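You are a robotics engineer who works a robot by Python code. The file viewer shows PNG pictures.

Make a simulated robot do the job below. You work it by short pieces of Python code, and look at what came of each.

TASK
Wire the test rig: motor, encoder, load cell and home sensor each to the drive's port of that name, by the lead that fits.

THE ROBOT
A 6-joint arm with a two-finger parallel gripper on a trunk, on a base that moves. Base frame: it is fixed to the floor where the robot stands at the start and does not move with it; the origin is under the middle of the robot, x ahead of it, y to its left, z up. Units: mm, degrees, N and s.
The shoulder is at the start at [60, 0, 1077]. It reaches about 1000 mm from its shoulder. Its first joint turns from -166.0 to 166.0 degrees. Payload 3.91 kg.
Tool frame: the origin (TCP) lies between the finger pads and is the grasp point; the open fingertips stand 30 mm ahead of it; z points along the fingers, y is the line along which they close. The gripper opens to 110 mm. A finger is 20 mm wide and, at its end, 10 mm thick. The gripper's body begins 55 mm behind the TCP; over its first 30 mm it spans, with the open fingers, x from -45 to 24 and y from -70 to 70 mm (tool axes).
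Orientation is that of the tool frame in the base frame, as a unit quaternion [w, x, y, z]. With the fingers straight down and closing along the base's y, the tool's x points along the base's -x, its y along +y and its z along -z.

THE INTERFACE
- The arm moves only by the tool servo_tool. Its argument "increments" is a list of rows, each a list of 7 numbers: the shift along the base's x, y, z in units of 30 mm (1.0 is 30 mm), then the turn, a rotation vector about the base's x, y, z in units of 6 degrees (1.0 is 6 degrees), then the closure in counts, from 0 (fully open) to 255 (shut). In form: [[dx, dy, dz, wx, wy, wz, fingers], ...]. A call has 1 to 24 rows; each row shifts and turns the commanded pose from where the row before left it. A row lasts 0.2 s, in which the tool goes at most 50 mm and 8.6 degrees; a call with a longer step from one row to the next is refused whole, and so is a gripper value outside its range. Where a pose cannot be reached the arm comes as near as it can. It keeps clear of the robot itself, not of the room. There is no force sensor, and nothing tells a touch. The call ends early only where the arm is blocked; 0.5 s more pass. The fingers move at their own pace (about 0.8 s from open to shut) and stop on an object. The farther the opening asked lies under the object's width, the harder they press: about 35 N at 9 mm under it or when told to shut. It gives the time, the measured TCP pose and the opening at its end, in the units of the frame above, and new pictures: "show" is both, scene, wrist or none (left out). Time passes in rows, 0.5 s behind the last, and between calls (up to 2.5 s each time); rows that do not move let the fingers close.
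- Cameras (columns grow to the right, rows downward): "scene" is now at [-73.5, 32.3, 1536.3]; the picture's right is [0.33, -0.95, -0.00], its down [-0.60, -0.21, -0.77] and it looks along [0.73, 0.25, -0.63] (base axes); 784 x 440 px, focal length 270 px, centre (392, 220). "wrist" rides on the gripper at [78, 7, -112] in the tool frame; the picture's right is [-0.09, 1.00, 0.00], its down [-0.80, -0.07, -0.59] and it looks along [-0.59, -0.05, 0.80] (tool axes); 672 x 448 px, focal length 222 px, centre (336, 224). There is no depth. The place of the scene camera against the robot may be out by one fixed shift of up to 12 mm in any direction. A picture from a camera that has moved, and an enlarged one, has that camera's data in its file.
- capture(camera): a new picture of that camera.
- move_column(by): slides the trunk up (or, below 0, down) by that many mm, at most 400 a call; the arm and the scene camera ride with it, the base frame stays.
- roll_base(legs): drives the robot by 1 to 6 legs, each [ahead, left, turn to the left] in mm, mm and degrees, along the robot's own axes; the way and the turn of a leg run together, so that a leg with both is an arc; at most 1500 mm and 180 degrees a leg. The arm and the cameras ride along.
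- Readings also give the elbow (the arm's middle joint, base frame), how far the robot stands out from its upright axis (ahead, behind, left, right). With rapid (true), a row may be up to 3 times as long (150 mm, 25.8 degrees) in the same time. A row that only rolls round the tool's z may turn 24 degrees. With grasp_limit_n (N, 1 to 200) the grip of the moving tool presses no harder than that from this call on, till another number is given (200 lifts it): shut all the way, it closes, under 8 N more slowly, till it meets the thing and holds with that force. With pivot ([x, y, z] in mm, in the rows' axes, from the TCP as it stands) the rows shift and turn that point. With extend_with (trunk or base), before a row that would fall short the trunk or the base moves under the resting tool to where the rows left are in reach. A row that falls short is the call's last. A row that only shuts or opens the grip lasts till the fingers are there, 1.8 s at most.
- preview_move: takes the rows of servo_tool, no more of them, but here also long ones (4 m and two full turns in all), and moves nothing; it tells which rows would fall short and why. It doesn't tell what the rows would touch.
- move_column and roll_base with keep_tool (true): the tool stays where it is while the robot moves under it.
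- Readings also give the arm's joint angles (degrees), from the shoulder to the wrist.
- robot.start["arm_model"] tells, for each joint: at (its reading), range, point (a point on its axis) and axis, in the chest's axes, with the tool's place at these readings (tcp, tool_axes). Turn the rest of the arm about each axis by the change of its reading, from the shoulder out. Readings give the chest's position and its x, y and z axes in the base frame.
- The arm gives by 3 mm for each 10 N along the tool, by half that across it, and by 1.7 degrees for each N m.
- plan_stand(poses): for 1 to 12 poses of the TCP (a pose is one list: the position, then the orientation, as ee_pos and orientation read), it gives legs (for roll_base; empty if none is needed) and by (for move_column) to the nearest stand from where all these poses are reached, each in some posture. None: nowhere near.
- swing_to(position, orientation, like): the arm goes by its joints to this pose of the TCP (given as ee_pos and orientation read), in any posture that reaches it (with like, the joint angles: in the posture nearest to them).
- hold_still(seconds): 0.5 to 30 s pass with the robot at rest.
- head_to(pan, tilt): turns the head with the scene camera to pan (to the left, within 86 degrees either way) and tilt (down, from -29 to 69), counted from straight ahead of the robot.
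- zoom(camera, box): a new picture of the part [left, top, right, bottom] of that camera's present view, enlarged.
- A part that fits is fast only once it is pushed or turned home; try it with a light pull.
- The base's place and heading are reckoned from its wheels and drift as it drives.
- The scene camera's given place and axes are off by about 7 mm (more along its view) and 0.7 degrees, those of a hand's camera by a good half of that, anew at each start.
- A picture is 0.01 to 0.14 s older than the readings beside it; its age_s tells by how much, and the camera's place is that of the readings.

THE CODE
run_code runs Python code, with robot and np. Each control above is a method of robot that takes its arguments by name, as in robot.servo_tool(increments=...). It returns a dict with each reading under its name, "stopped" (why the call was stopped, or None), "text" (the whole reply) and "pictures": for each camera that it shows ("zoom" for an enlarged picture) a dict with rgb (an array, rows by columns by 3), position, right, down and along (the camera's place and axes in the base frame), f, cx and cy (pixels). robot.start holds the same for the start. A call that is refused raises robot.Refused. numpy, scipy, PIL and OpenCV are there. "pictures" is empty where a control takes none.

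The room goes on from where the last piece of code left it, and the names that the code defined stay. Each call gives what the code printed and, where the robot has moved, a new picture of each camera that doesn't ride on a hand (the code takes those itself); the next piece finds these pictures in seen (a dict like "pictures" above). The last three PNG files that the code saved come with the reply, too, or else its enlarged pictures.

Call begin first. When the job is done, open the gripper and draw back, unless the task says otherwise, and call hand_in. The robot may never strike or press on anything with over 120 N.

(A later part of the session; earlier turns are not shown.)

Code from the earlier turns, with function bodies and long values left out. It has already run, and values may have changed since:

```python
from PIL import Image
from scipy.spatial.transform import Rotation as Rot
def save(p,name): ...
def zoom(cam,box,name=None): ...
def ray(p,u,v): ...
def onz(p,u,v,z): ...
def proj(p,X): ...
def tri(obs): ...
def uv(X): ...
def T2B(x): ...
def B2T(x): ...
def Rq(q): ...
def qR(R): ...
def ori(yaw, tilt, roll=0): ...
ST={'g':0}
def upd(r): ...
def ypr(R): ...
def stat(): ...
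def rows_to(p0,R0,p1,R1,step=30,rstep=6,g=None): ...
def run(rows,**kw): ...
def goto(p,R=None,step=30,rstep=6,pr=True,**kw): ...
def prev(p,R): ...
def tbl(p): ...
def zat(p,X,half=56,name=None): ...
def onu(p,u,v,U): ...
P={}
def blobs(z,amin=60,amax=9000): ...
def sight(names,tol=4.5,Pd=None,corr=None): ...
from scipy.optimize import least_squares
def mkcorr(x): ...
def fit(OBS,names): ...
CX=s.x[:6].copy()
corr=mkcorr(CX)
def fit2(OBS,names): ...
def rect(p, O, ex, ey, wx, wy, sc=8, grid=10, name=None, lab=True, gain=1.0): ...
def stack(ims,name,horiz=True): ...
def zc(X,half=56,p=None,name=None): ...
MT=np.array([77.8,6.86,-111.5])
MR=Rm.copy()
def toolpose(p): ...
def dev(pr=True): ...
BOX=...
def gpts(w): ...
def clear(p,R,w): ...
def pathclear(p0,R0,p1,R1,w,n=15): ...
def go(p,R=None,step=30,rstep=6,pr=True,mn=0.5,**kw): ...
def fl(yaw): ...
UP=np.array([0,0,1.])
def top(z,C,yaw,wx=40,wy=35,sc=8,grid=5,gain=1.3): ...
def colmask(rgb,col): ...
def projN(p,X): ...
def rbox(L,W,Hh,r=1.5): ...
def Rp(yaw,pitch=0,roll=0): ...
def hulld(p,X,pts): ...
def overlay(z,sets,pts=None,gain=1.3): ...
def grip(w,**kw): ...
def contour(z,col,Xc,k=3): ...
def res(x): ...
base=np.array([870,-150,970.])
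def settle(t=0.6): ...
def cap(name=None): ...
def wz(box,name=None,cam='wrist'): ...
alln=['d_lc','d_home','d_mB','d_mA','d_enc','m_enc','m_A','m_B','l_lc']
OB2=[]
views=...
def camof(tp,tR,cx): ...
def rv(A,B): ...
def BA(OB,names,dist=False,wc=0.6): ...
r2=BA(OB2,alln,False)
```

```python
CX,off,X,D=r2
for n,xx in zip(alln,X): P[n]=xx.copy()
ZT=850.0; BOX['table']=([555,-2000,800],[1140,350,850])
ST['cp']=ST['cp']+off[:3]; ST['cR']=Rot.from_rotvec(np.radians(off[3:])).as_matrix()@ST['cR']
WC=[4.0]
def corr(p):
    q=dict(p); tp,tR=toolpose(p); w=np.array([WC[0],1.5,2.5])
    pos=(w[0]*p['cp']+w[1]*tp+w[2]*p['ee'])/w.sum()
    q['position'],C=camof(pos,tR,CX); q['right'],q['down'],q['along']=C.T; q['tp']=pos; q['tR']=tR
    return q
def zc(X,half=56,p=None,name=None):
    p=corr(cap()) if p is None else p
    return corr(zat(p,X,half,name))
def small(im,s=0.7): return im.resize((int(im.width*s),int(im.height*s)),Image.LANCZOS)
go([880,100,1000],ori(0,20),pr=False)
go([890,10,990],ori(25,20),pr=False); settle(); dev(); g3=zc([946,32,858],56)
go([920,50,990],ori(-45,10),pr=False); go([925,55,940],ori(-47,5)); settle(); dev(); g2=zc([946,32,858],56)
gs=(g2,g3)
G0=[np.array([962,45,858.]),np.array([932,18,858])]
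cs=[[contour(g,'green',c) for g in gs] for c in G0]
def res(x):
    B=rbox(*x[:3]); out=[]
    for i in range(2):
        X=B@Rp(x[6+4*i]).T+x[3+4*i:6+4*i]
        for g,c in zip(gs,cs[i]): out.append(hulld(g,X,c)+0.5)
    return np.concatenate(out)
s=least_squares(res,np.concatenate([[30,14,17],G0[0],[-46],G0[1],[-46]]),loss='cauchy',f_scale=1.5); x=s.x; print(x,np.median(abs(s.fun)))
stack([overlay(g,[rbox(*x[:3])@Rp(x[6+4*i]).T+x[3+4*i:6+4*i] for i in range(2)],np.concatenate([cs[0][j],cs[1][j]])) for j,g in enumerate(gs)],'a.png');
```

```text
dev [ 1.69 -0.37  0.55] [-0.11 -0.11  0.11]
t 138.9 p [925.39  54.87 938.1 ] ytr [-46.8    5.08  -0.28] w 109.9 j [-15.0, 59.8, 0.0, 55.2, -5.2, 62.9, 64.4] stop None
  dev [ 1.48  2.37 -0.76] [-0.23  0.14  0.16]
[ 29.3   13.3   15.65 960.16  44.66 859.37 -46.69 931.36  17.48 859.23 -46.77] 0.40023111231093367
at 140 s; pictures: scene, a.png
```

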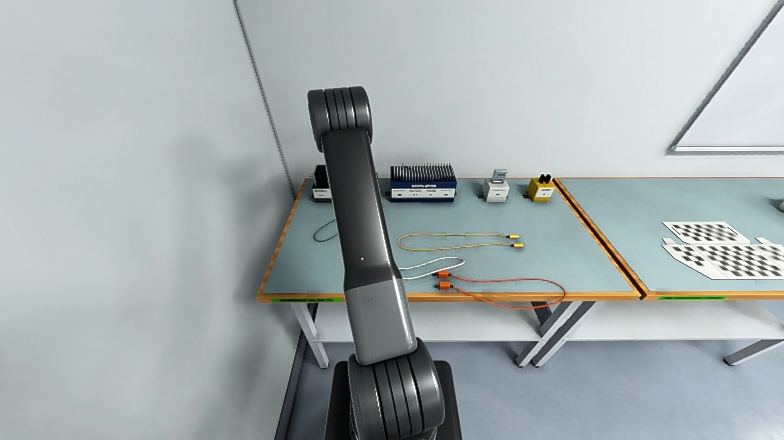

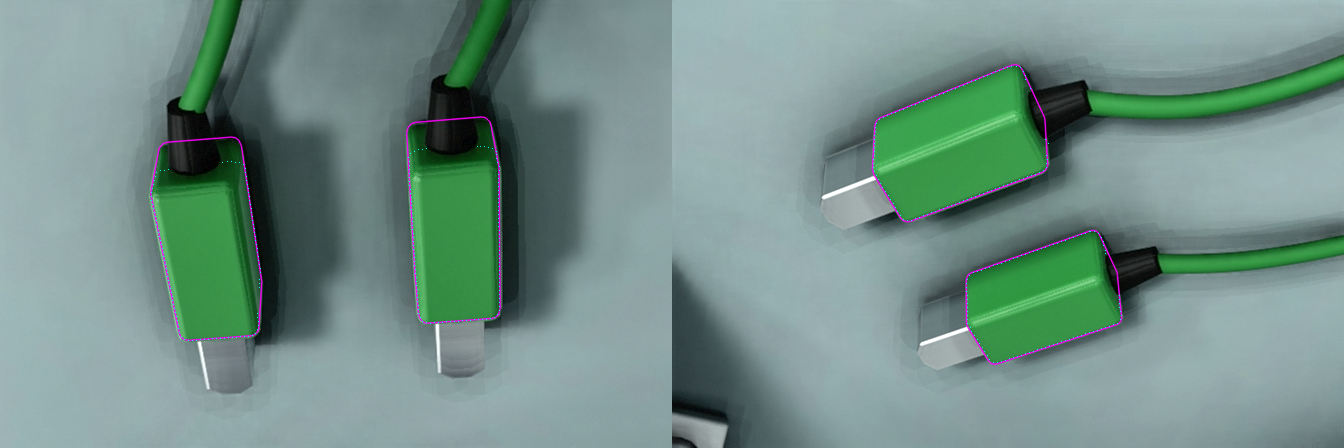

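```python
GA,GB=x[3:6].copy(),x[7:10].copy()
grip(50); stat()
p=corr(cap()); w=ST['w']
ims=[]
for sg in (-1,1):
    c=p['tp']+p['tR']@[0,sg*w/2,20]; z=zc(c,56,p)
    X=np.array([[xx,sg*(w/2+t),zz] for xx in(-10,10) for t in (0,) for zz in (30,0)])
    X2=np.array([[xx,sg*(w/2+t),30] for xx in(-10,10) for t in (0,10)])
    ims.append(overlay(z,[z['tp']+X@z['tR'].T,z['tp']+X2@z['tR'].T],gain=1.8))
stack(ims,'a.png');
```

```text
t 140.5 p [925.26  55.35 938.4 ] ytr [-46.8    5.2   -0.27] w 50.5 j [-15.1, 59.8, 0.0, 55.1, -5.3, 63.1, 64.5] stop None
at 141 s; pictures: scene, a.png
```

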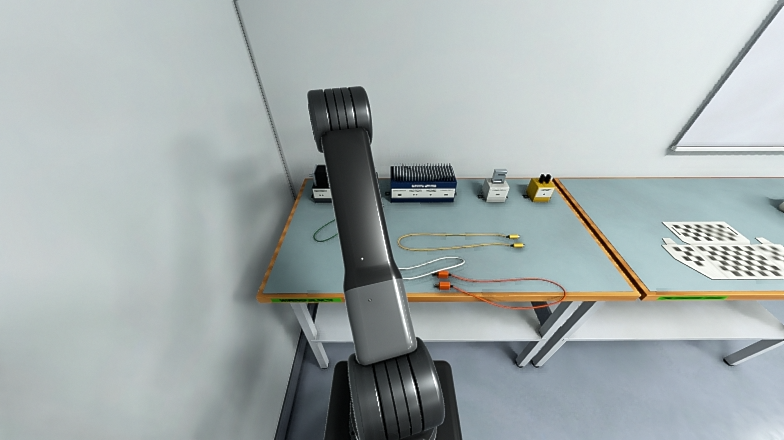

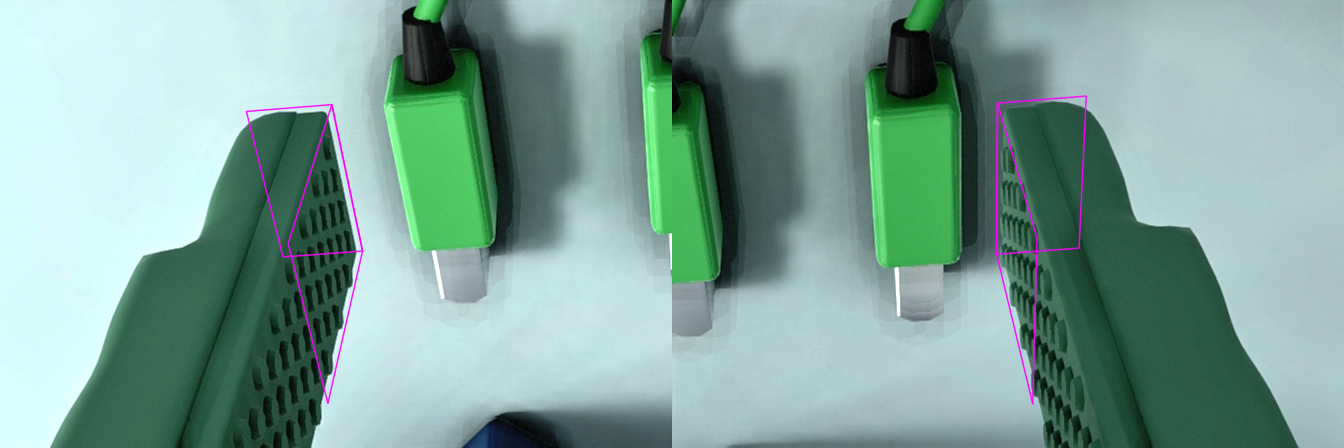

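```python
ZT=850.8
def path(poses,**kw):
    rows=[]; p0,R0=ST['cp'],ST['cR']
    for p,R in poses:
        p=np.array(p,float); c=pathclear(p0,R0,p,R,ST['w'],4)
        if min(c.values())<0.3: raise RuntimeError('clearance '+str(c))
        rows+=rows_to(p0,R0,p,R); p0,R0=p,R
    r=run(rows,**kw); ST['cp'],ST['cR']=p0.copy(),R0.copy()
    if r['stopped']: raise RuntimeError('stopped '+str(r['stopped']))
    return r
def tip_start(C,yaw,side,W,Hh,hc,gap=4):
    f,l=fl(yaw); d=l*side; w=ST['w']
    c=np.array([C[0],C[1],ZT+hc])-d*(W/2+gap)
    return c+d*w/2+UP*30
def tip(C,yaw,side,W,Hh,hc,phi=70,gap=4):
    f,l=fl(yaw); d=l*side; w=ST['w']; R=ST['cR']
    piv=np.array([C[0],C[1],ZT])+d*W/2; r=np.hypot(W,hc); a0=-np.arctan2(W,hc)
    pts=[piv-d*(W+gap/2)+UP*hc]+[piv+d*r*np.sin(a0+a)+UP*r*np.cos(a0+a) for a in np.radians(np.linspace(0,phi,14))]
    path([(q+d*w/2+UP*30,R) for q in pts])
p0=tip_start(GB,-46.8,-1,13.3,16,12.3)
go(p0+UP*25,ori(-46.8,0)); go(p0,step=8); settle(); dev()
zc(GB,70,name='a.png')
tip(GB,-46.8,-1,13.3,16,12.3)
zc(GB,70,name='b.png');
```

```text
t 141.4 p [919.62   9.84 918.4 ] ytr [-47.     0.11   0.01] w 50.5 j [-9.7, 61.1, 0.0, 55.4, -0.1, 63.3, 56.9] stop None
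t 142.5 p [920.04   8.26 891.5 ] ytr [-46.78   0.13  -0.22] w 50.5 j [-9.7, 63.2, 0.0, 55.4, -0.2, 61.4, 56.8] stop None
  clear {'table:f': 13.1, 'drive:b': 21.9, 'fins:b': 38.7}
  dev [ 1.13 -0.25 -1.  ] [-0.15  0.06 -0.07]
at 146 s; pictures: scene, a.png, b.png
```

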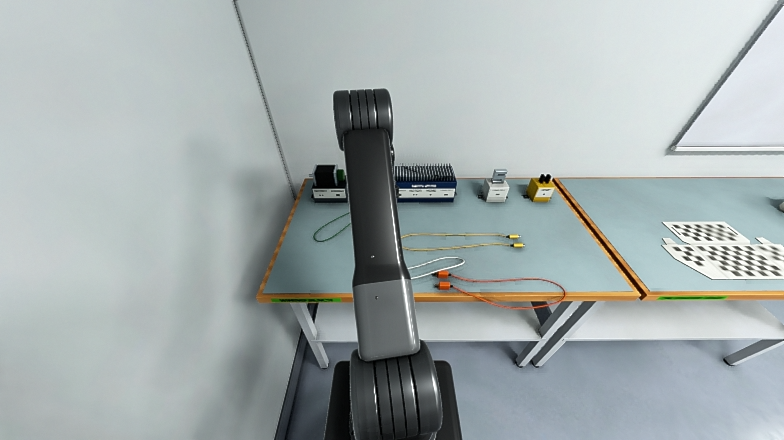

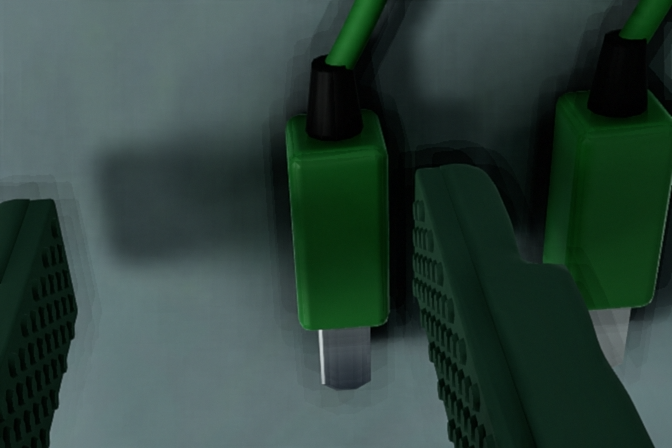

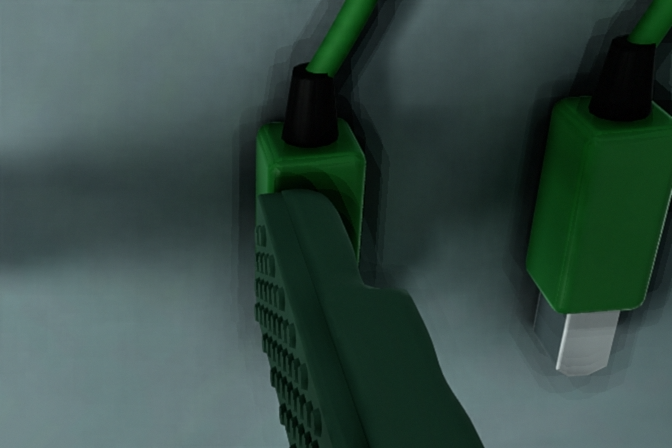

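```python
DIM={'green':(29.5,13.3,15.8)}
def locate(col,C0,yaw0,dims,z=None,half=56,free_roll=False,roll0=0,show=True):
    C0=np.array(C0,float); z=zc(C0,half) if z is None else z; c=contour(z,col,C0); B=rbox(*dims)
    def pose(x):
        R=Rp(x[2],0,x[3] if free_roll else roll0); X=B@R.T; return X+[x[0],x[1],ZT-X[:,2].min()], ZT-X[:,2].min()
    best=None
    m=c.mean(0); q=onz(z,m[0],m[1],C0[2])
    for dy in (0,-20,20):
        s=least_squares(lambda x:hulld(z,pose(x)[0],c)+0.5,[q[0],q[1],yaw0+dy,roll0],loss='cauchy',f_scale=1.5)
        if best is None or s.cost<best.cost: best=s
    x=best.x; X,zz=pose(x); print(col,'at',x[:2],round(zz,1),'yaw %.1f roll %.1f'%(x[2],x[3]),'med %.2f'%np.median(abs(best.fun)))
    return np.array([x[0],x[1],zz]),x[2],overlay(z,[X],c)
go(ST['cp']+UP*20,step=10); f,l=fl(-46.8)
go(np.array([GB[0],GB[1],905])-l*3,step=15); settle()
GB,yb,im=locate('green',GB-l*3,-47,DIM['green'])
p0=tip_start(GB,yb,-1,13.3,16,11.5)
go(p0+UP*12,ori(yb,0),pr=False); go(p0,step=8,pr=False); settle()
f,l=fl(yb); ims=[]
def crop(z,X,hw=150,hh=170,gain=1.6):
    u,v=proj(z,X); im=Image.fromarray((255*np.clip(z['rgb']/255.*gain,0,1)**0.75).astype(np.uint8)); return im.crop((int(u-hw),int(v-hh),int(u+hw),int(v+hh)))
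for dl,dz in [(4,0),(6,1.2),(8,2.2),(10,2.8)]:
    go(p0-l*dl+UP*dz,step=1,pr=False); settle(0.5); ims.append(crop(zc(GB-f*8),GB-f*8-l*3))
stack(ims,'a.png');
```

```text
t 147.2 p [902.28  -9.24 917.4 ] ytr [-46.78   0.12  -0.11] w 50.5 j [-8.5, 59.0, 0.0, 59.9, -0.2, 61.0, 55.7] stop None
t 148.2 p [928.37  15.47 903.9 ] ytr [-46.89   0.12  -0.1 ] w 50.5 j [-10.3, 63.3, 0.0, 53.0, -0.2, 63.8, 57.4] stop None
green at [929.01  14.1 ] 858.7 yaw -46.8 roll 0.0 med 0.37
at 156 s; pictures: scene, a.png
```

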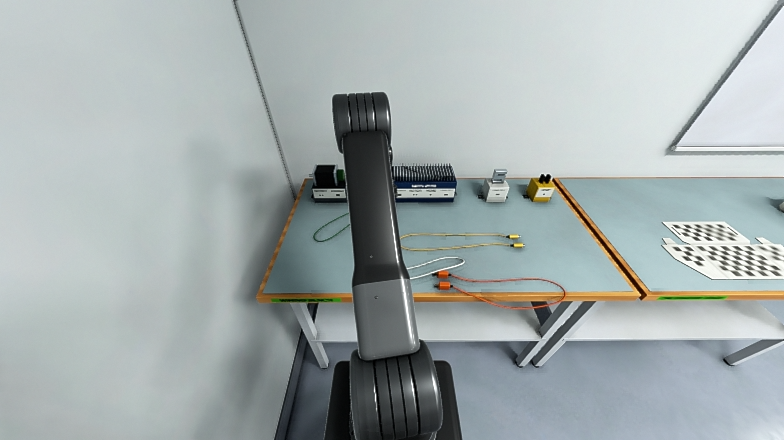

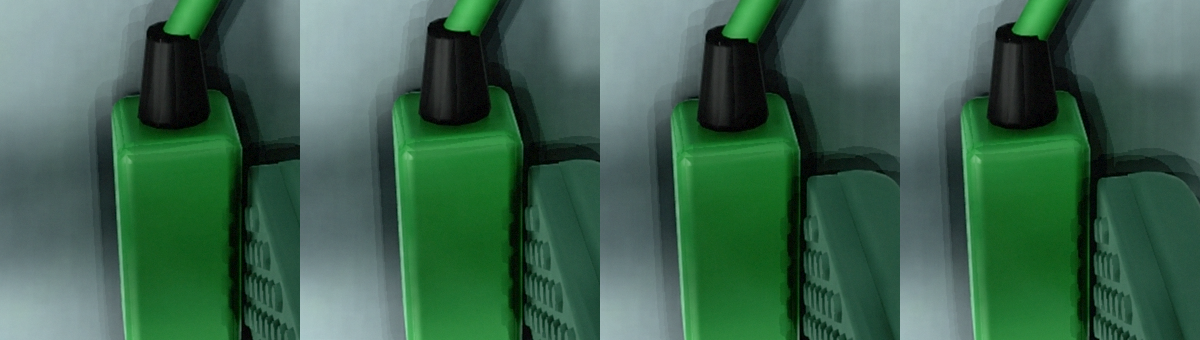

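```python
go(ST['cp']+l*3+UP*18,step=10,pr=False)
go(np.array([GB[0],GB[1],905])-l*6,step=15,pr=False); grip(30); settle()
GB,yb,im=locate('green',GB-l*6,-47,DIM['green'])
def roll_pose(C,yaw,side,W,Hh,d,th,lift=0,tilt=0):
    f,l=fl(yaw); piv=np.array([C[0],C[1],ZT])+l*side*W/2
    p0=np.array([C[0],C[1],ZT+Hh-d+30]); Rr=Rot.from_rotvec(f*np.radians(-side*th)).as_matrix()
    return piv+Rr@(p0-piv)+UP*lift, Rr@ori(yaw,tilt)
pe,Re=roll_pose(GB,yb,-1,13.3,15.8,5.5,48,0.5)
print(prev(pe,Re), pathclear(pe,Re,pe,Re,13.3,1), clear(pe,Re,13.3)['table:b'])
p0,R0=roll_pose(GB,yb,-1,13.3,15.8,5.5,0)
go(p0+UP*10,R0,pr=False); go(p0,step=5); 
grip(0,grasp_limit_n=20); settle(0.5); stat()
z=zc(GB,70,name='a.png')
path([roll_pose(GB,yb,-1,13.3,15.8,5.5,th,3) for th in np.linspace(0,45,12)]); settle(); stat()
cap('b.png'); z=zc(GB,70,name='c.png')
```

```text
green at [924.04   9.83] 858.7 yaw -46.9 roll 0.0 med 0.43
every row is in reach {'table:f': 0.8, 'table:b': 18.0, 'drive:b': 47.0} 17.989922092006054
t 160.6 p [923.97  10.41 890.4 ] ytr [-46.78   0.02  -0.23] w 30.1 j [-9.9, 63.7, 0.0, 54.7, -0.2, 61.7, 57.1] stop None
  clear {'table:f': 11.1, 'drive:b': 21.0, 'fins:b': 38.2}
t 162.9 p [923.36   9.62 891.6 ] ytr [-46.78   0.03  -0.34] w 13.3 j [-9.9, 63.7, 0.0, 54.7, -0.3, 61.7, 57.1] stop None
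t 167.1 p [901.54  -9.05 887.8 ] ytr [-47.09  -0.44  44.82] w 13.3 j [4.9, 57.2, 0.0, 73.7, 66.9, 34.8, -10.4] stop None
at 167 s; pictures: scene, a.png, b.png, c.png
```

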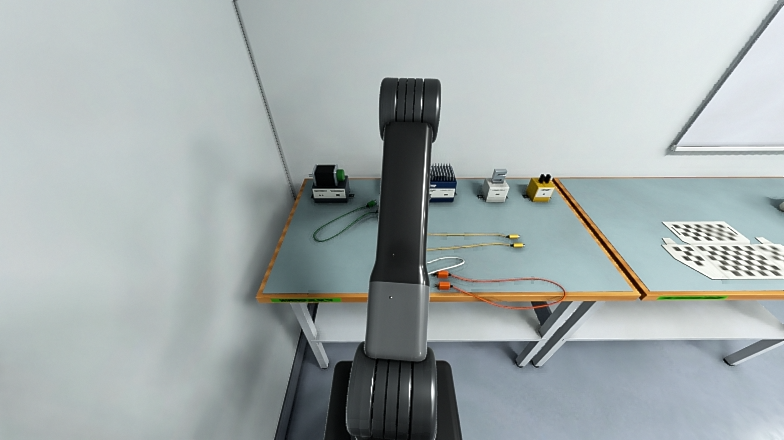

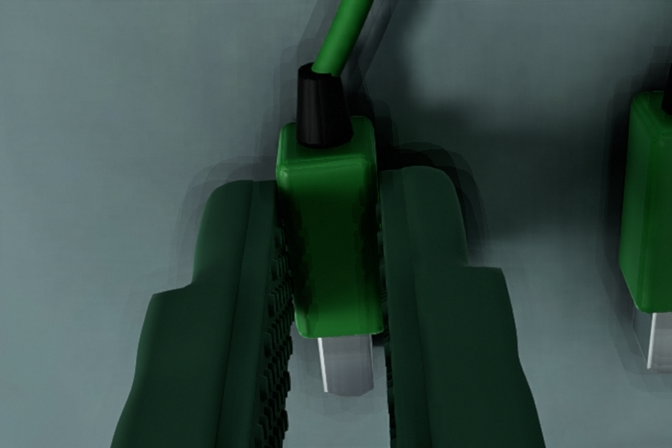

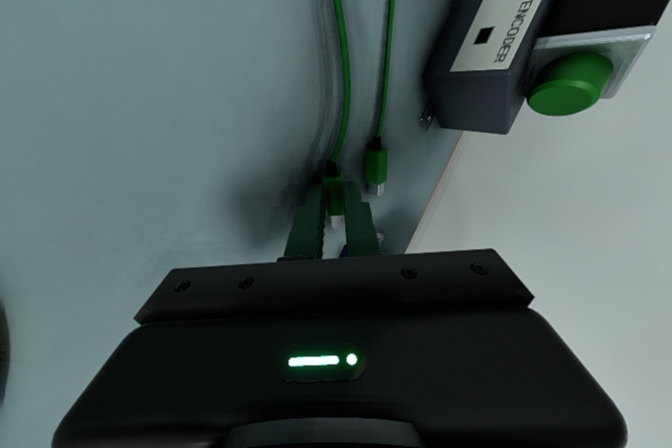

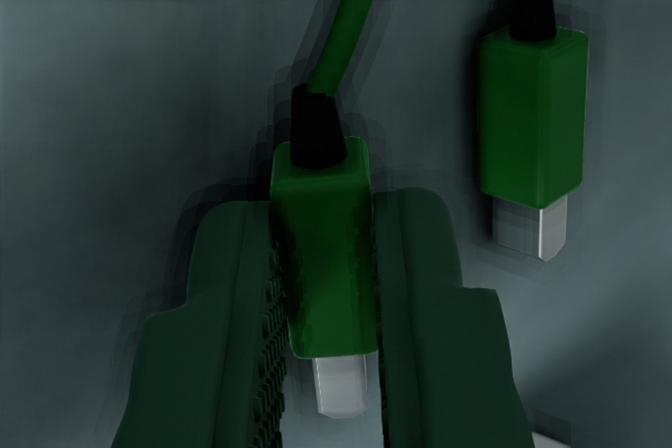

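```python
def sz(X,half=66,name=None):
    sc=tbl(robot.capture(camera='scene')['pictures']['scene']); u,v=proj(sc,X); hh=half*440/784
    u=np.clip(u,half,784-half); v=np.clip(v,hh,440-hh)
    return wz([u-half,v-hh,u+half,v+hh],name,'scene')
sz([850,100,860],name='a.png')
pe,Re=roll_pose(GB,yb,-1,13.3,15.8,5.5,50,0.6)
go(pe,Re,step=1,rstep=2,mn=0); settle()
ims=[]; X=GB-l*8
ims.append(crop(zc(X,70),X,160,210,2.2))
ST['g']=(110-17.5)/110*255
go(ST['cp']+Re[:,1]*2.1,step=0.7,mn=0); settle(0.8); stat()
ims.append(crop(zc(X,70),X,160,210,2.2))
go(ST['cp']-l*4,step=1,mn=0); settle(0.5)
ims.append(crop(zc(X,70),X,160,210,2.2))
go(ST['cp']-l*5,step=1,mn=0); settle(0.5)
ims.append(crop(zc(X,70),X,160,210,2.2))
stack(ims,'b.png');
```

```text
t 168.8 p [899.29 -13.12 882.2 ] ytr [-47.15  -0.14  49.83] w 13.3 j [7.3, 58.4, 0.0, 74.8, 77.1, 37.0, -21.6] stop None
  clear {'table:f': 0.4, 'table:b': 14.1, 'drive:b': 45.0}
t 170.8 p [899.26 -12.34 883.6 ] ytr [-47.46  -0.53  49.81] w 17.0 j [7.2, 58.3, 0.0, 74.6, 76.9, 37.1, -21.0] stop None
  clear {'table:f': 0.4, 'table:b': 14.1, 'drive:b': 49.3}
t 171.6 p [899.16 -12.14 883.7 ] ytr [-47.22  -0.28  49.72] w 17.0 j [7.2, 58.3, 0.0, 74.6, 76.8, 37.0, -21.0] stop None
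t 172.5 p [896.79 -14.23 883.6 ] ytr [-47.22  -0.28  49.72] w 17.0 j [7.4, 58.1, 0.0, 75.1, 77.1, 37.1, -21.5] stop None
  clear {'table:f': 0.6, 'table:b': 15.7, 'drive:b': 49.3}
t 174.4 p [893.51 -17.51 884.4 ] ytr [-47.22  -0.28  49.72] w 17.0 j [7.9, 57.9, 0.0, 75.6, 77.2, 37.4, -22.2] stop None
  clear {'table:f': 0.6, 'table:b': 15.7, 'drive:b': 51.8}
at 175 s; pictures: scene, a.png, b.png
```

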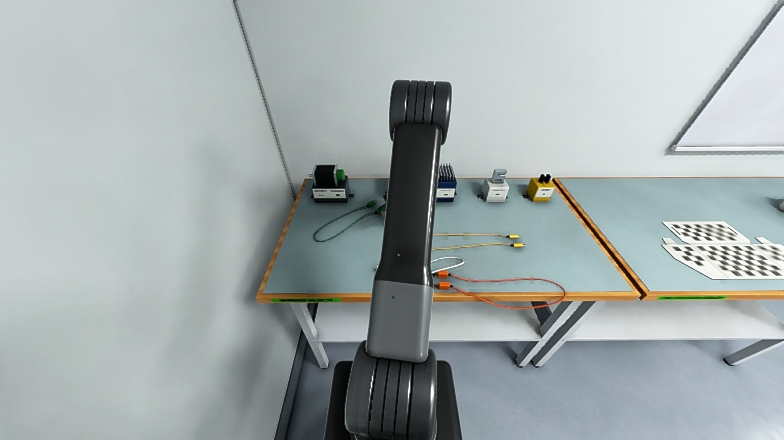

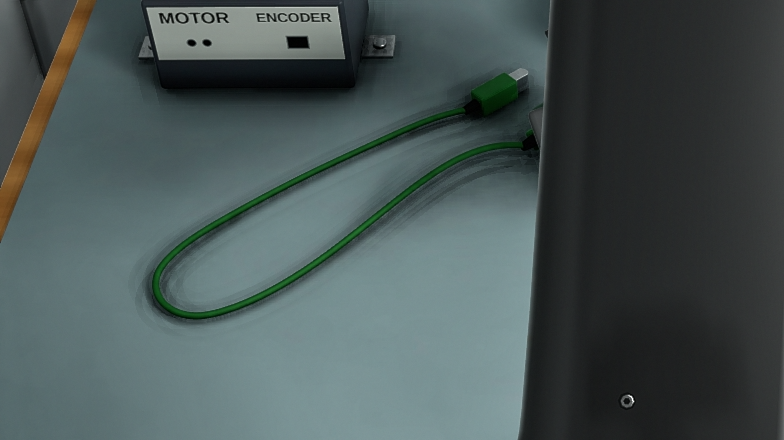

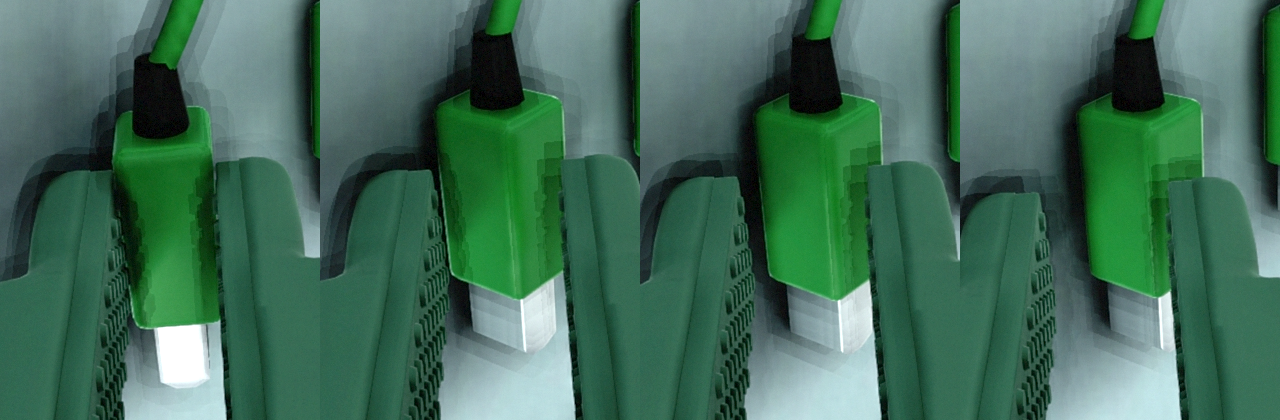

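```python
go(ST['cp']+UP*25,step=8,pr=False,mn=0); grip(30)
go([GB[0],GB[1],910],ori(yb,0),pr=False); settle()
GB,yb,im=locate('green',GB,-47,DIM['green'])
p0=np.array([GB[0],GB[1],ZT+3+30]); go(p0+UP*15,ori(yb,0),pr=False); go(p0,step=5,pr=False); grip(0,grasp_limit_n=25); settle(0.5); stat()
go(p0+UP*15,step=5,pr=False)
go([850,-10,ZT+33+15],ori(-20,0),step=12,rstep=4); 
go([850,-10,ZT+33.3],step=5); settle()
grip(36); settle(0.5)
go([850,-10,ZT+80],step=15); settle()
GB,yb,im=locate('green',[850,-10,858],-20,DIM['green']); im.save('b.png')
go([780,80,1020],ori(0,0)); settle(); cap('a.png');
```

```text
green at [923.58   8.74] 858.7 yaw -49.0 roll 0.0 med 0.73
t 183.8 p [922.91  10.84 883.2 ] ytr [-49.08  -0.08  -0.35] w 13.0 j [-9.9, 64.4, 0.0, 54.7, -0.1, 61.1, 59.3] stop None
t 186.9 p [848.43  -9.67 897.2 ] ytr [-19.99   0.11  -0.02] w 13.0 j [-9.3, 55.2, 0.0, 72.3, -0.2, 52.3, 29.6] stop None
t 187.8 p [848.06  -8.51 883.3 ] ytr [-20.11   0.1   -0.13] w 13.0 j [-9.4, 56.6, 0.0, 72.4, -0.3, 50.9, 29.8] stop None
  clear {'table:f': 4.1, 'drive:b': 81.3, 'table:b': 89.1}
t 190.9 p [847.71  -9.12 930.  ] ytr [-20.11   0.1   -0.13] w 36.0 j [-9.3, 52.3, 0.0, 71.9, -0.2, 55.8, 29.7] stop None
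  clear {'table:f': 4.1, 'drive:b': 81.3, 'table:b': 89.1}
green at [851.16  -8.6 ] 858.7 yaw -40.9 roll 0.0 med 0.67
t 193.4 p [ 779.42   82.98 1018.6 ] ytr [-0.15  0.03 -0.25] w 36.0 j [-20.2, 39.1, 0.0, 79.7, -0.2, 61.1, 20.6] stop None
at 194 s; pictures: scene, b.png, a.png
```

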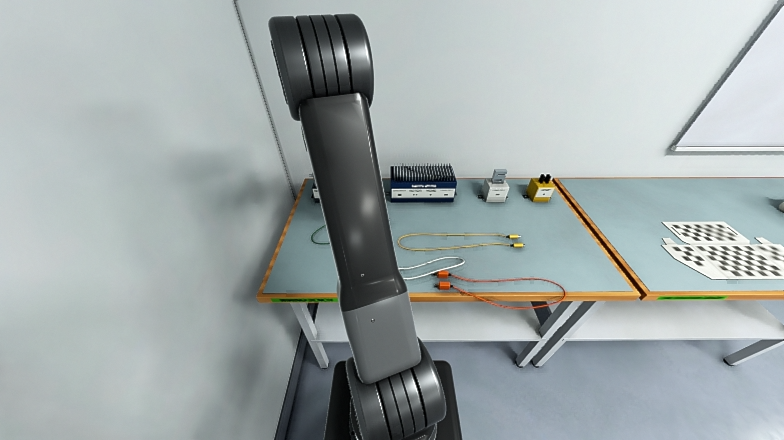

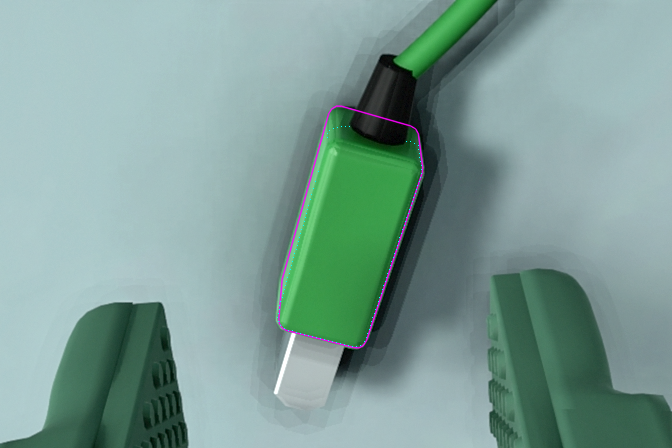

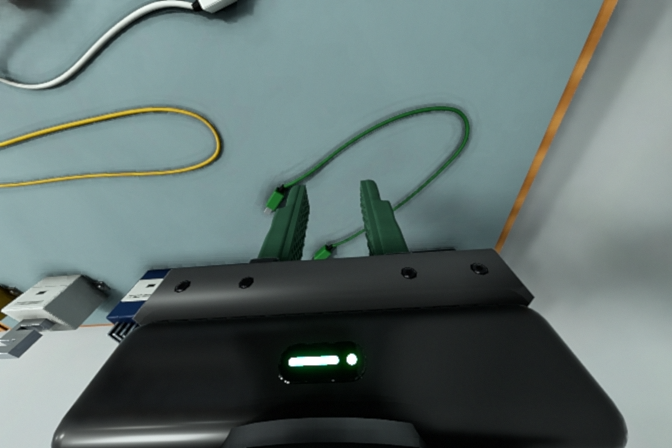

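```python
def wheel_poses(C,yaw,side,W,Hh,beta=32,press=1.3,bend=20,flip=False):
    # rolls the plug toward side*left; returns list of (phi,pos,R)
    f,l=fl(yaw); d=l*side; piv=np.array([C[0],C[1],ZT])+d*W/2
    ty=np.degrees(np.arctan2(-d[1],-d[0])); out=[]
    def Rt(b): return ori(ty+180,-b) if flip else ori(ty,b)
    sx=-1 if flip else 1
    a=np.degrees(np.arctan2(W,Hh)); D=np.hypot(W,Hh)
    for ph in np.linspace(0,beta,7):
        c=piv+d*Hh*np.sin(np.radians(ph))+UP*(Hh*np.cos(np.radians(ph))-press); R=Rt(beta)
        out.append((ph,c-R@[sx*W/2,0,30],R))
    for ph in np.linspace(beta,90,13)[1:]:
        c=piv+d*D*np.sin(np.radians(ph-a))+UP*(D*np.cos(np.radians(ph-a))-press); R=Rt(beta+(bend-beta)*(ph-beta)/(90-beta))
        out.append((ph,c-R@[-sx*W/2,0,30],R))
    return out
grip(8)
wp=wheel_poses(GB,yb,-1,13.3,15.8)
print(prev(wp[0][1]+UP*10,wp[0][2]))
go(wp[0][1]+UP*50,wp[0][2],pr=False); go(wp[0][1]+UP*5,step=10,pr=False); settle()
f,l=fl(yb); X=GB-l*8+UP*3
ims=[crop(zc(X,70),X,220,150,1.8)]
go(wp[0][1],step=1.5); settle(0.5); ims.append(crop(zc(X,70),X,220,150,1.8))
for seg in (wp[1:7],wp[7:11],wp[11:15],wp[15:]):
    path([(q[1],q[2]) for q in seg]); stat(); ims.append(crop(zc(X,70),X,220,150,1.8))
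stack([stack(ims[:3],'a.png'),stack(ims[3:],'a.png')],'a.png',False);
```

```text
every row is in reach
t 201.5 p [836.84 -20.95 894.5 ] ytr [49.27 31.95 -0.03] w 8.5 j [2.1, 51.3, 0.0, 81.4, 46.1, 34.9, -87.0] stop None
  clear {'table:f': 13.5, 'table:b': 71.8, 'drive:b': 78.9}
t 203.4 p [830.59 -26.61 891.2 ] ytr [49.33 31.85 -0.13] w 8.6 j [2.9, 51.2, 0.0, 82.2, 46.8, 34.8, -88.5] stop None
t 204.5 p [828.72 -30.34 892.8 ] ytr [49.37 28.51 -0.07] w 8.4 j [1.8, 50.7, 0.0, 82.4, 40.1, 34.6, -82.0] stop None
t 206.5 p [825.66 -34.8  890.6 ] ytr [49.09 23.93 -0.38] w 8.5 j [0.4, 50.7, 0.0, 82.5, 32.6, 34.7, -74.4] stop None
t 207.7 p [823.42 -36.74 888.8 ] ytr [49.3  19.96  0.13] w 8.5 j [-0.8, 51.1, 0.0, 82.2, 25.7, 35.9, -67.7] stop None
at 208 s; pictures: scene, a.png
```

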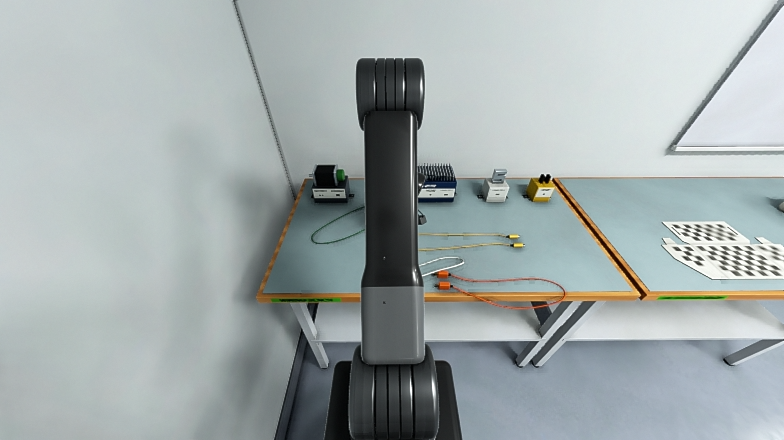

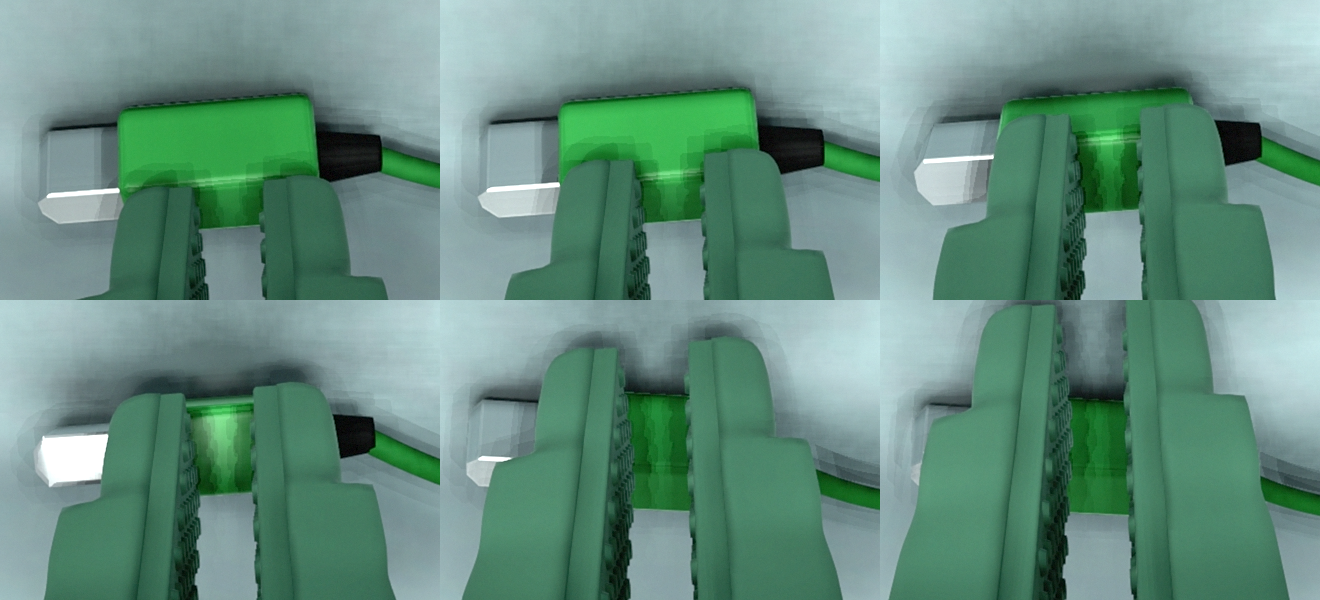

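```python
go(ST['cp']+UP*8-l*6,step=3,pr=False); go(ST['cp']+UP*25,step=10,pr=False); grip(40)
go([GB[0]-4,GB[1]-4,915],ori(yb,0),pr=False); settle()
z=zc(GB-l*5)
c1,y1,im1=locate('green',GB-l*5,yb,DIM['green'],z=z)
c2,y2,im2=locate('green',GB-l*5,yb,DIM['green'],z=z,roll0=90)
stack([im1,im2],'a.png');
```

```text
green at [852.78 -13.64] 858.7 yaw -53.2 roll 0.0 med 0.87
green at [852.88 -15.43] 857.4 yaw -53.3 roll 90.0 med 0.77
at 215 s; pictures: scene, a.png
```

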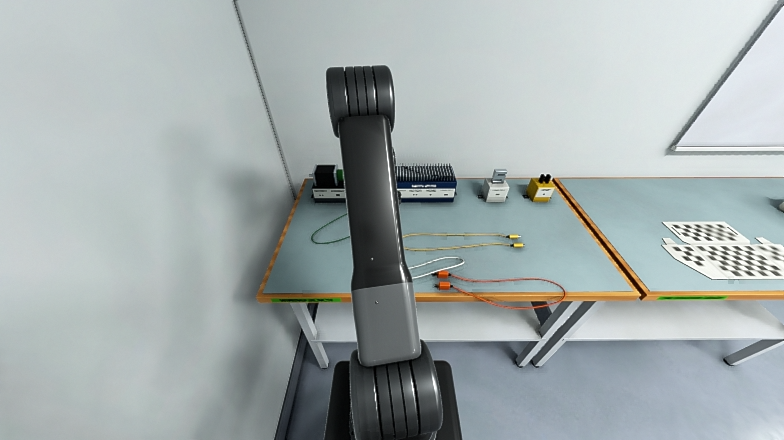

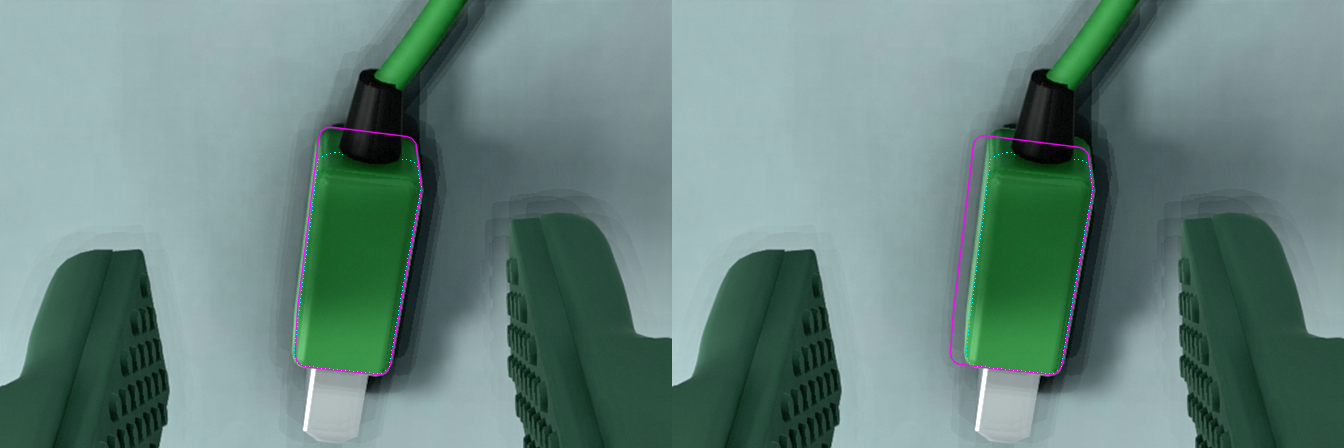

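```python
GB,yb=c1,y1
go(ST['cp']+UP*15,pr=False); grip(8)
wp=wheel_poses(GB,yb,-1,13.3,15.8,press=3.0,bend=15)
go(wp[0][1]+UP*40,wp[0][2],pr=False); go(wp[0][1]+UP*6,step=10,pr=False); settle()
f,l=fl(yb); X=GB-l*8+UP*3
ims=[]
go(wp[0][1],step=1.5); settle(0.5); ims.append(crop(zc(X,70),X,220,150,1.8))
for seg in (wp[1:7],wp[7:11],wp[11:13],wp[13:16],wp[16:]):
    path([(q[1],q[2]) for q in seg]); print(seg[-1][0],ST['p']-ST['cp']); ims.append(crop(zc(X,70),X,220,150,1.8))
stack([stack(ims[:3],'a.png'),stack(ims[3:],'a.png')],'a.png',False);
sz([850,60,860],name='b.png');
```

```text
t 223.7 p [836.08 -22.76 893.9 ] ytr [37.2  32.01 -0.21] w 6.8 j [0.4, 50.0, 0.0, 84.7, 46.4, 26.2, -76.3] stop None
  clear {'table:f': 11.8, 'table:b': 70.1, 'drive:b': 88.9}
32.0 [-3.69  1.87  0.34]
51.33333333333333 [-2.25  2.02  0.21]
61.0 [-3.66  1.54  0.95]
75.5 [-1.46  2.87 -0.76]
90.0 [-3.46  3.39 -0.66]
at 230 s; pictures: scene, a.png, b.png
```

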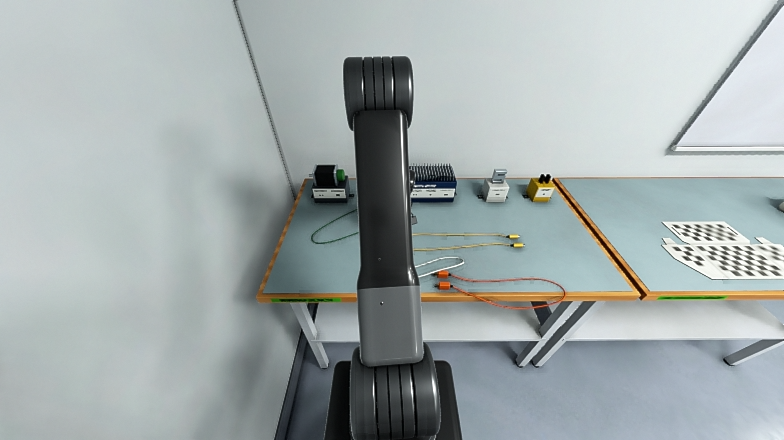

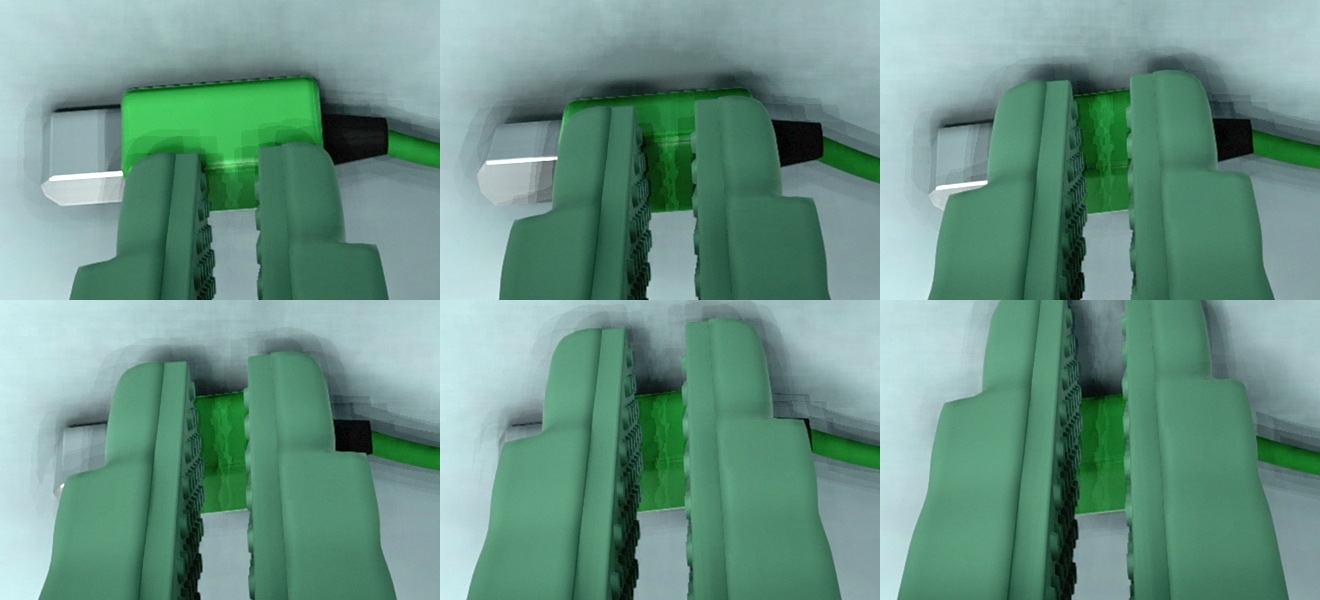

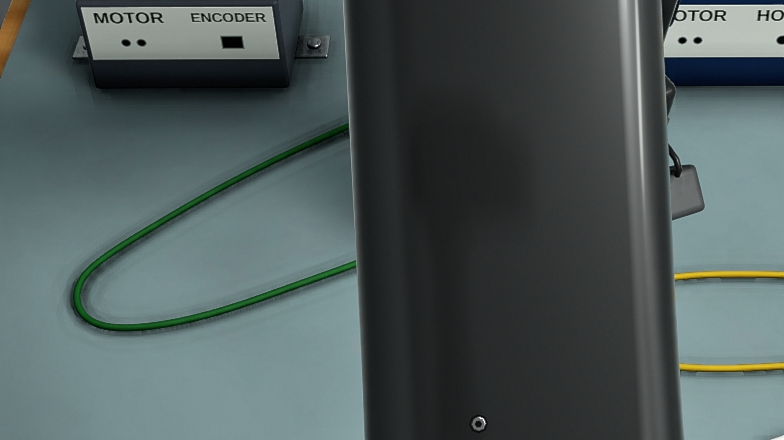

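```python
go(ST['cp']+UP*6-l*8,step=3,pr=False); go(ST['cp']+UP*30,step=10,pr=False); grip(46)
def sync(offs=((0,0,6),(6,0,6),(0,6,6),(0,0,0)),pr=True):
    b=ST['cp'].copy(); E=[];Er=[]
    for o in offs:
        go(b+o,pr=False,step=6); e,er=dev(False); E.append(0.4*e+0.6*(ST['p']-ST['cp'])); Er.append(er)
    m=np.mean(E,0); mr=np.mean(Er,0)
    if pr: print('sync',m,np.std(E,0),mr)
    ST['cp']=ST['cp']+m; ST['cR']=Rot.from_rotvec(np.radians(mr)).as_matrix()@ST['cR']
go([GB[0]-4,GB[1]-4,915],ori(yb,0),pr=False); sync(); settle()
GB,yb,im1=locate('green',GB-l*5,yb,DIM['green'])
go([GB[0],GB[1],915],ori(yb+90,20),pr=False); settle(); 
c2,y2,im2=locate('green',GB,yb,DIM['green']); 
stack([im1,im2],'a.png');
f,l=fl(yb)
for t in (-50,-45,-40,40):
    R=ori(yb+90,t); pp=GB-R[:,2]*37; print(t,prev(pp,R),pathclear(pp,R,pp,R,40,1))
```

```text
sync [-2.59  2.12 -0.96] [0.68 0.4  0.62] [-0.22  0.07  0.29]
green at [849.86 -13.78] 858.7 yaw -49.5 roll 0.0 med 0.31
green at [849.77 -14.37] 858.7 yaw -49.3 roll 0.0 med 0.59
-50 every row is in reach {'table:f': 5.5, 'drive:b': 27.5, 'mbase:b': 27.9}
-45 every row is in reach {'table:f': 6.6, 'drive:b': 28.8, 'fins:b': 38.6}
-40 every row is in reach {'table:f': 7.6, 'drive:b': 26.9, 'fins:b': 40.9}
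40 every row is in reach {'table:f': 7.6, 'table:b': 45.5, 'drive:b': 99.9}
at 244 s; pictures: scene, a.png
```

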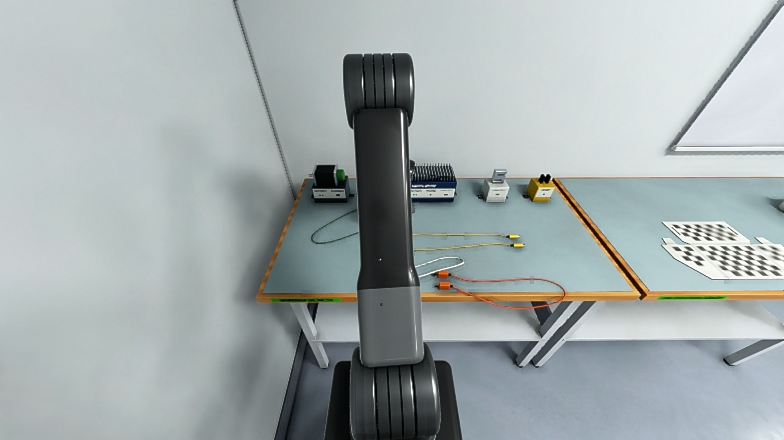

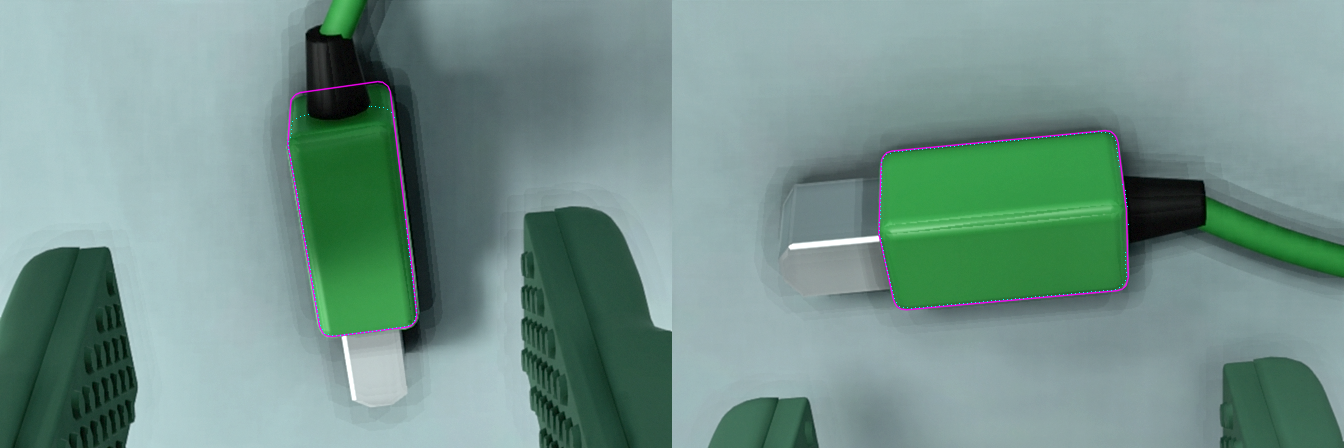

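```python
GB=(GB+c2)/2; grip(37)
def e2e(C,yaw,side,t,off):
    # tool pose with closing axis along plug axis; t>0 leans toward the fall side
    R=ori(yaw-90*side,t); return np.array(C)-R[:,2]*(30+off),R
pa,Ra=e2e(GB,yb,-1,-47,7.2)
go(pa-Ra[:,2]*25+UP*5,Ra,rstep=5); go(pa-Ra[:,2]*6,step=6,pr=False); go(pa,step=2); settle()
ims=[crop(zc(GB,70),GB,240,170,1.8)]
grip(0,grasp_limit_n=15); settle(0.6); stat()
ims.append(crop(zc(GB,70),GB,240,170,1.8))
go(pa+UP*6,step=2); ims.append(crop(zc(GB+UP*6,70),GB+UP*6,240,170,1.8))
stack(ims,'a.png');
```

```text
t 248.4 p [884.08  16.64 907.5 ] ytr [ 40.19 -47.13   0.17] w 36.9 j [-16.2, 80.8, 0.0, 28.5, -18.7, 114.2, -24.5] stop None
t 250.4 p [870.08   4.19 885.3 ] ytr [ 40.05 -47.13   0.1 ] w 36.9 j [-15.6, 79.9, 0.0, 34.4, -18.4, 109.2, -23.3] stop None
  clear {'table:f': 6.3, 'drive:b': 29.1, 'fins:b': 35.2}
t 252.6 p [870.63   4.41 884.9 ] ytr [ 40.01 -47.42   0.15] w 29.2 j [-15.6, 80.2, 0.0, 34.0, -18.5, 109.5, -23.4] stop None
t 253.5 p [870.46   4.03 890.9 ] ytr [ 40.01 -47.42   0.15] w 29.2 j [-15.6, 79.6, 0.0, 34.3, -18.5, 109.8, -23.5] stop None
  clear {'table:f': 6.3, 'drive:b': 29.1, 'fins:b': 35.9}
at 254 s; pictures: scene, a.png
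```

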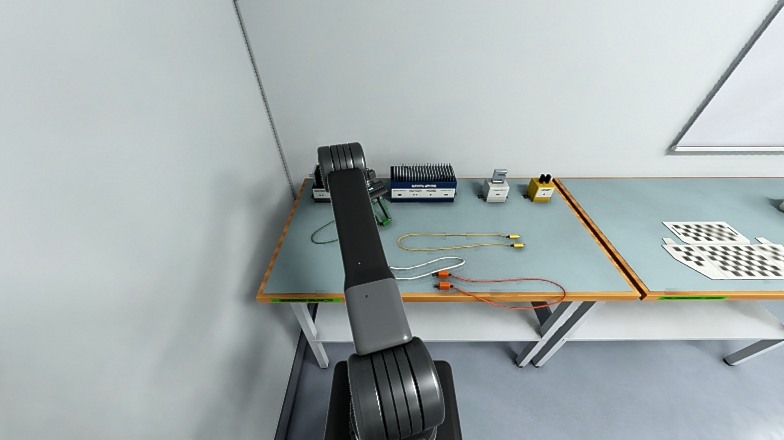

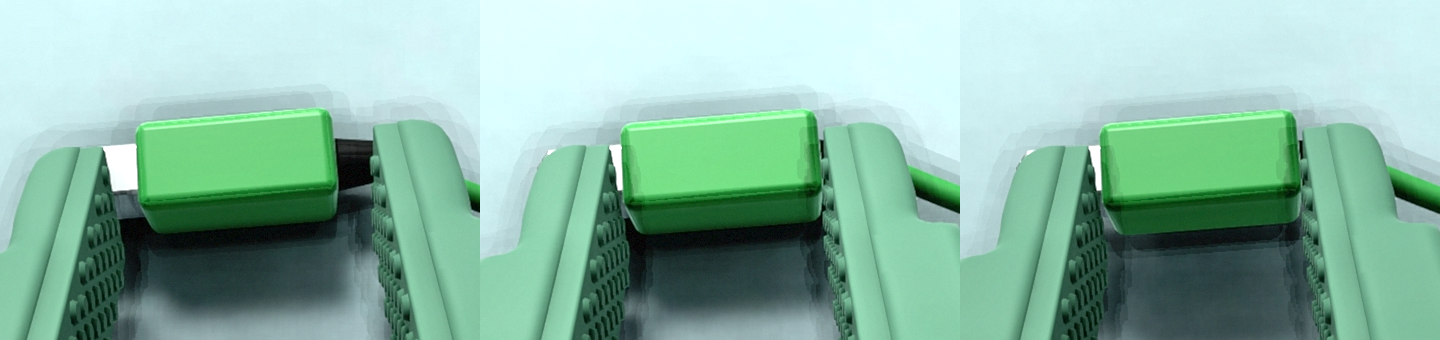

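```python
f,l=fl(yb); C1=GB+UP*8
path([e2e(C1-l*12*k,yb,-1,-47+90*k,7.2) for k in np.linspace(0,1,19)]); stat()
C2=GB-l*12; C2[2]=ZT+6.65
ims=[crop(zc(C2+UP*9,70),C2+UP*9,240,170,1.8)]
go(*e2e(C2,yb,-1,43,7.2),step=2); settle()
ims.append(crop(zc(C2,70),C2,240,170,1.8))
cap('b.png')
grip(36); settle(1.0); stat()
ims.append(crop(zc(C2,70),C2,240,170,1.8))
stack(ims,'a.png');
```

```text
t 257.8 p [821.07 -38.97 894.4 ] ytr [40.54 42.93  0.22] w 29.2 j [9.0, 50.7, 0.0, 87.4, 73.0, 32.8, -110.3] stop None
t 259.0 p [820.63 -38.88 885.4 ] ytr [40.71 42.85  0.23] w 29.2 j [9.2, 51.8, 0.0, 87.2, 74.1, 32.7, -112.0] stop None
  clear {'table:f': 5.9, 'table:b': 35.9, 'drive:b': 112.9}
t 261.4 p [822.3  -38.52 886.  ] ytr [40.64 42.82  0.25] w 36.2 j [9.1, 51.8, 0.0, 87.0, 73.9, 32.7, -111.6] stop None
at 261 s; pictures: scene, b.png, a.png
```

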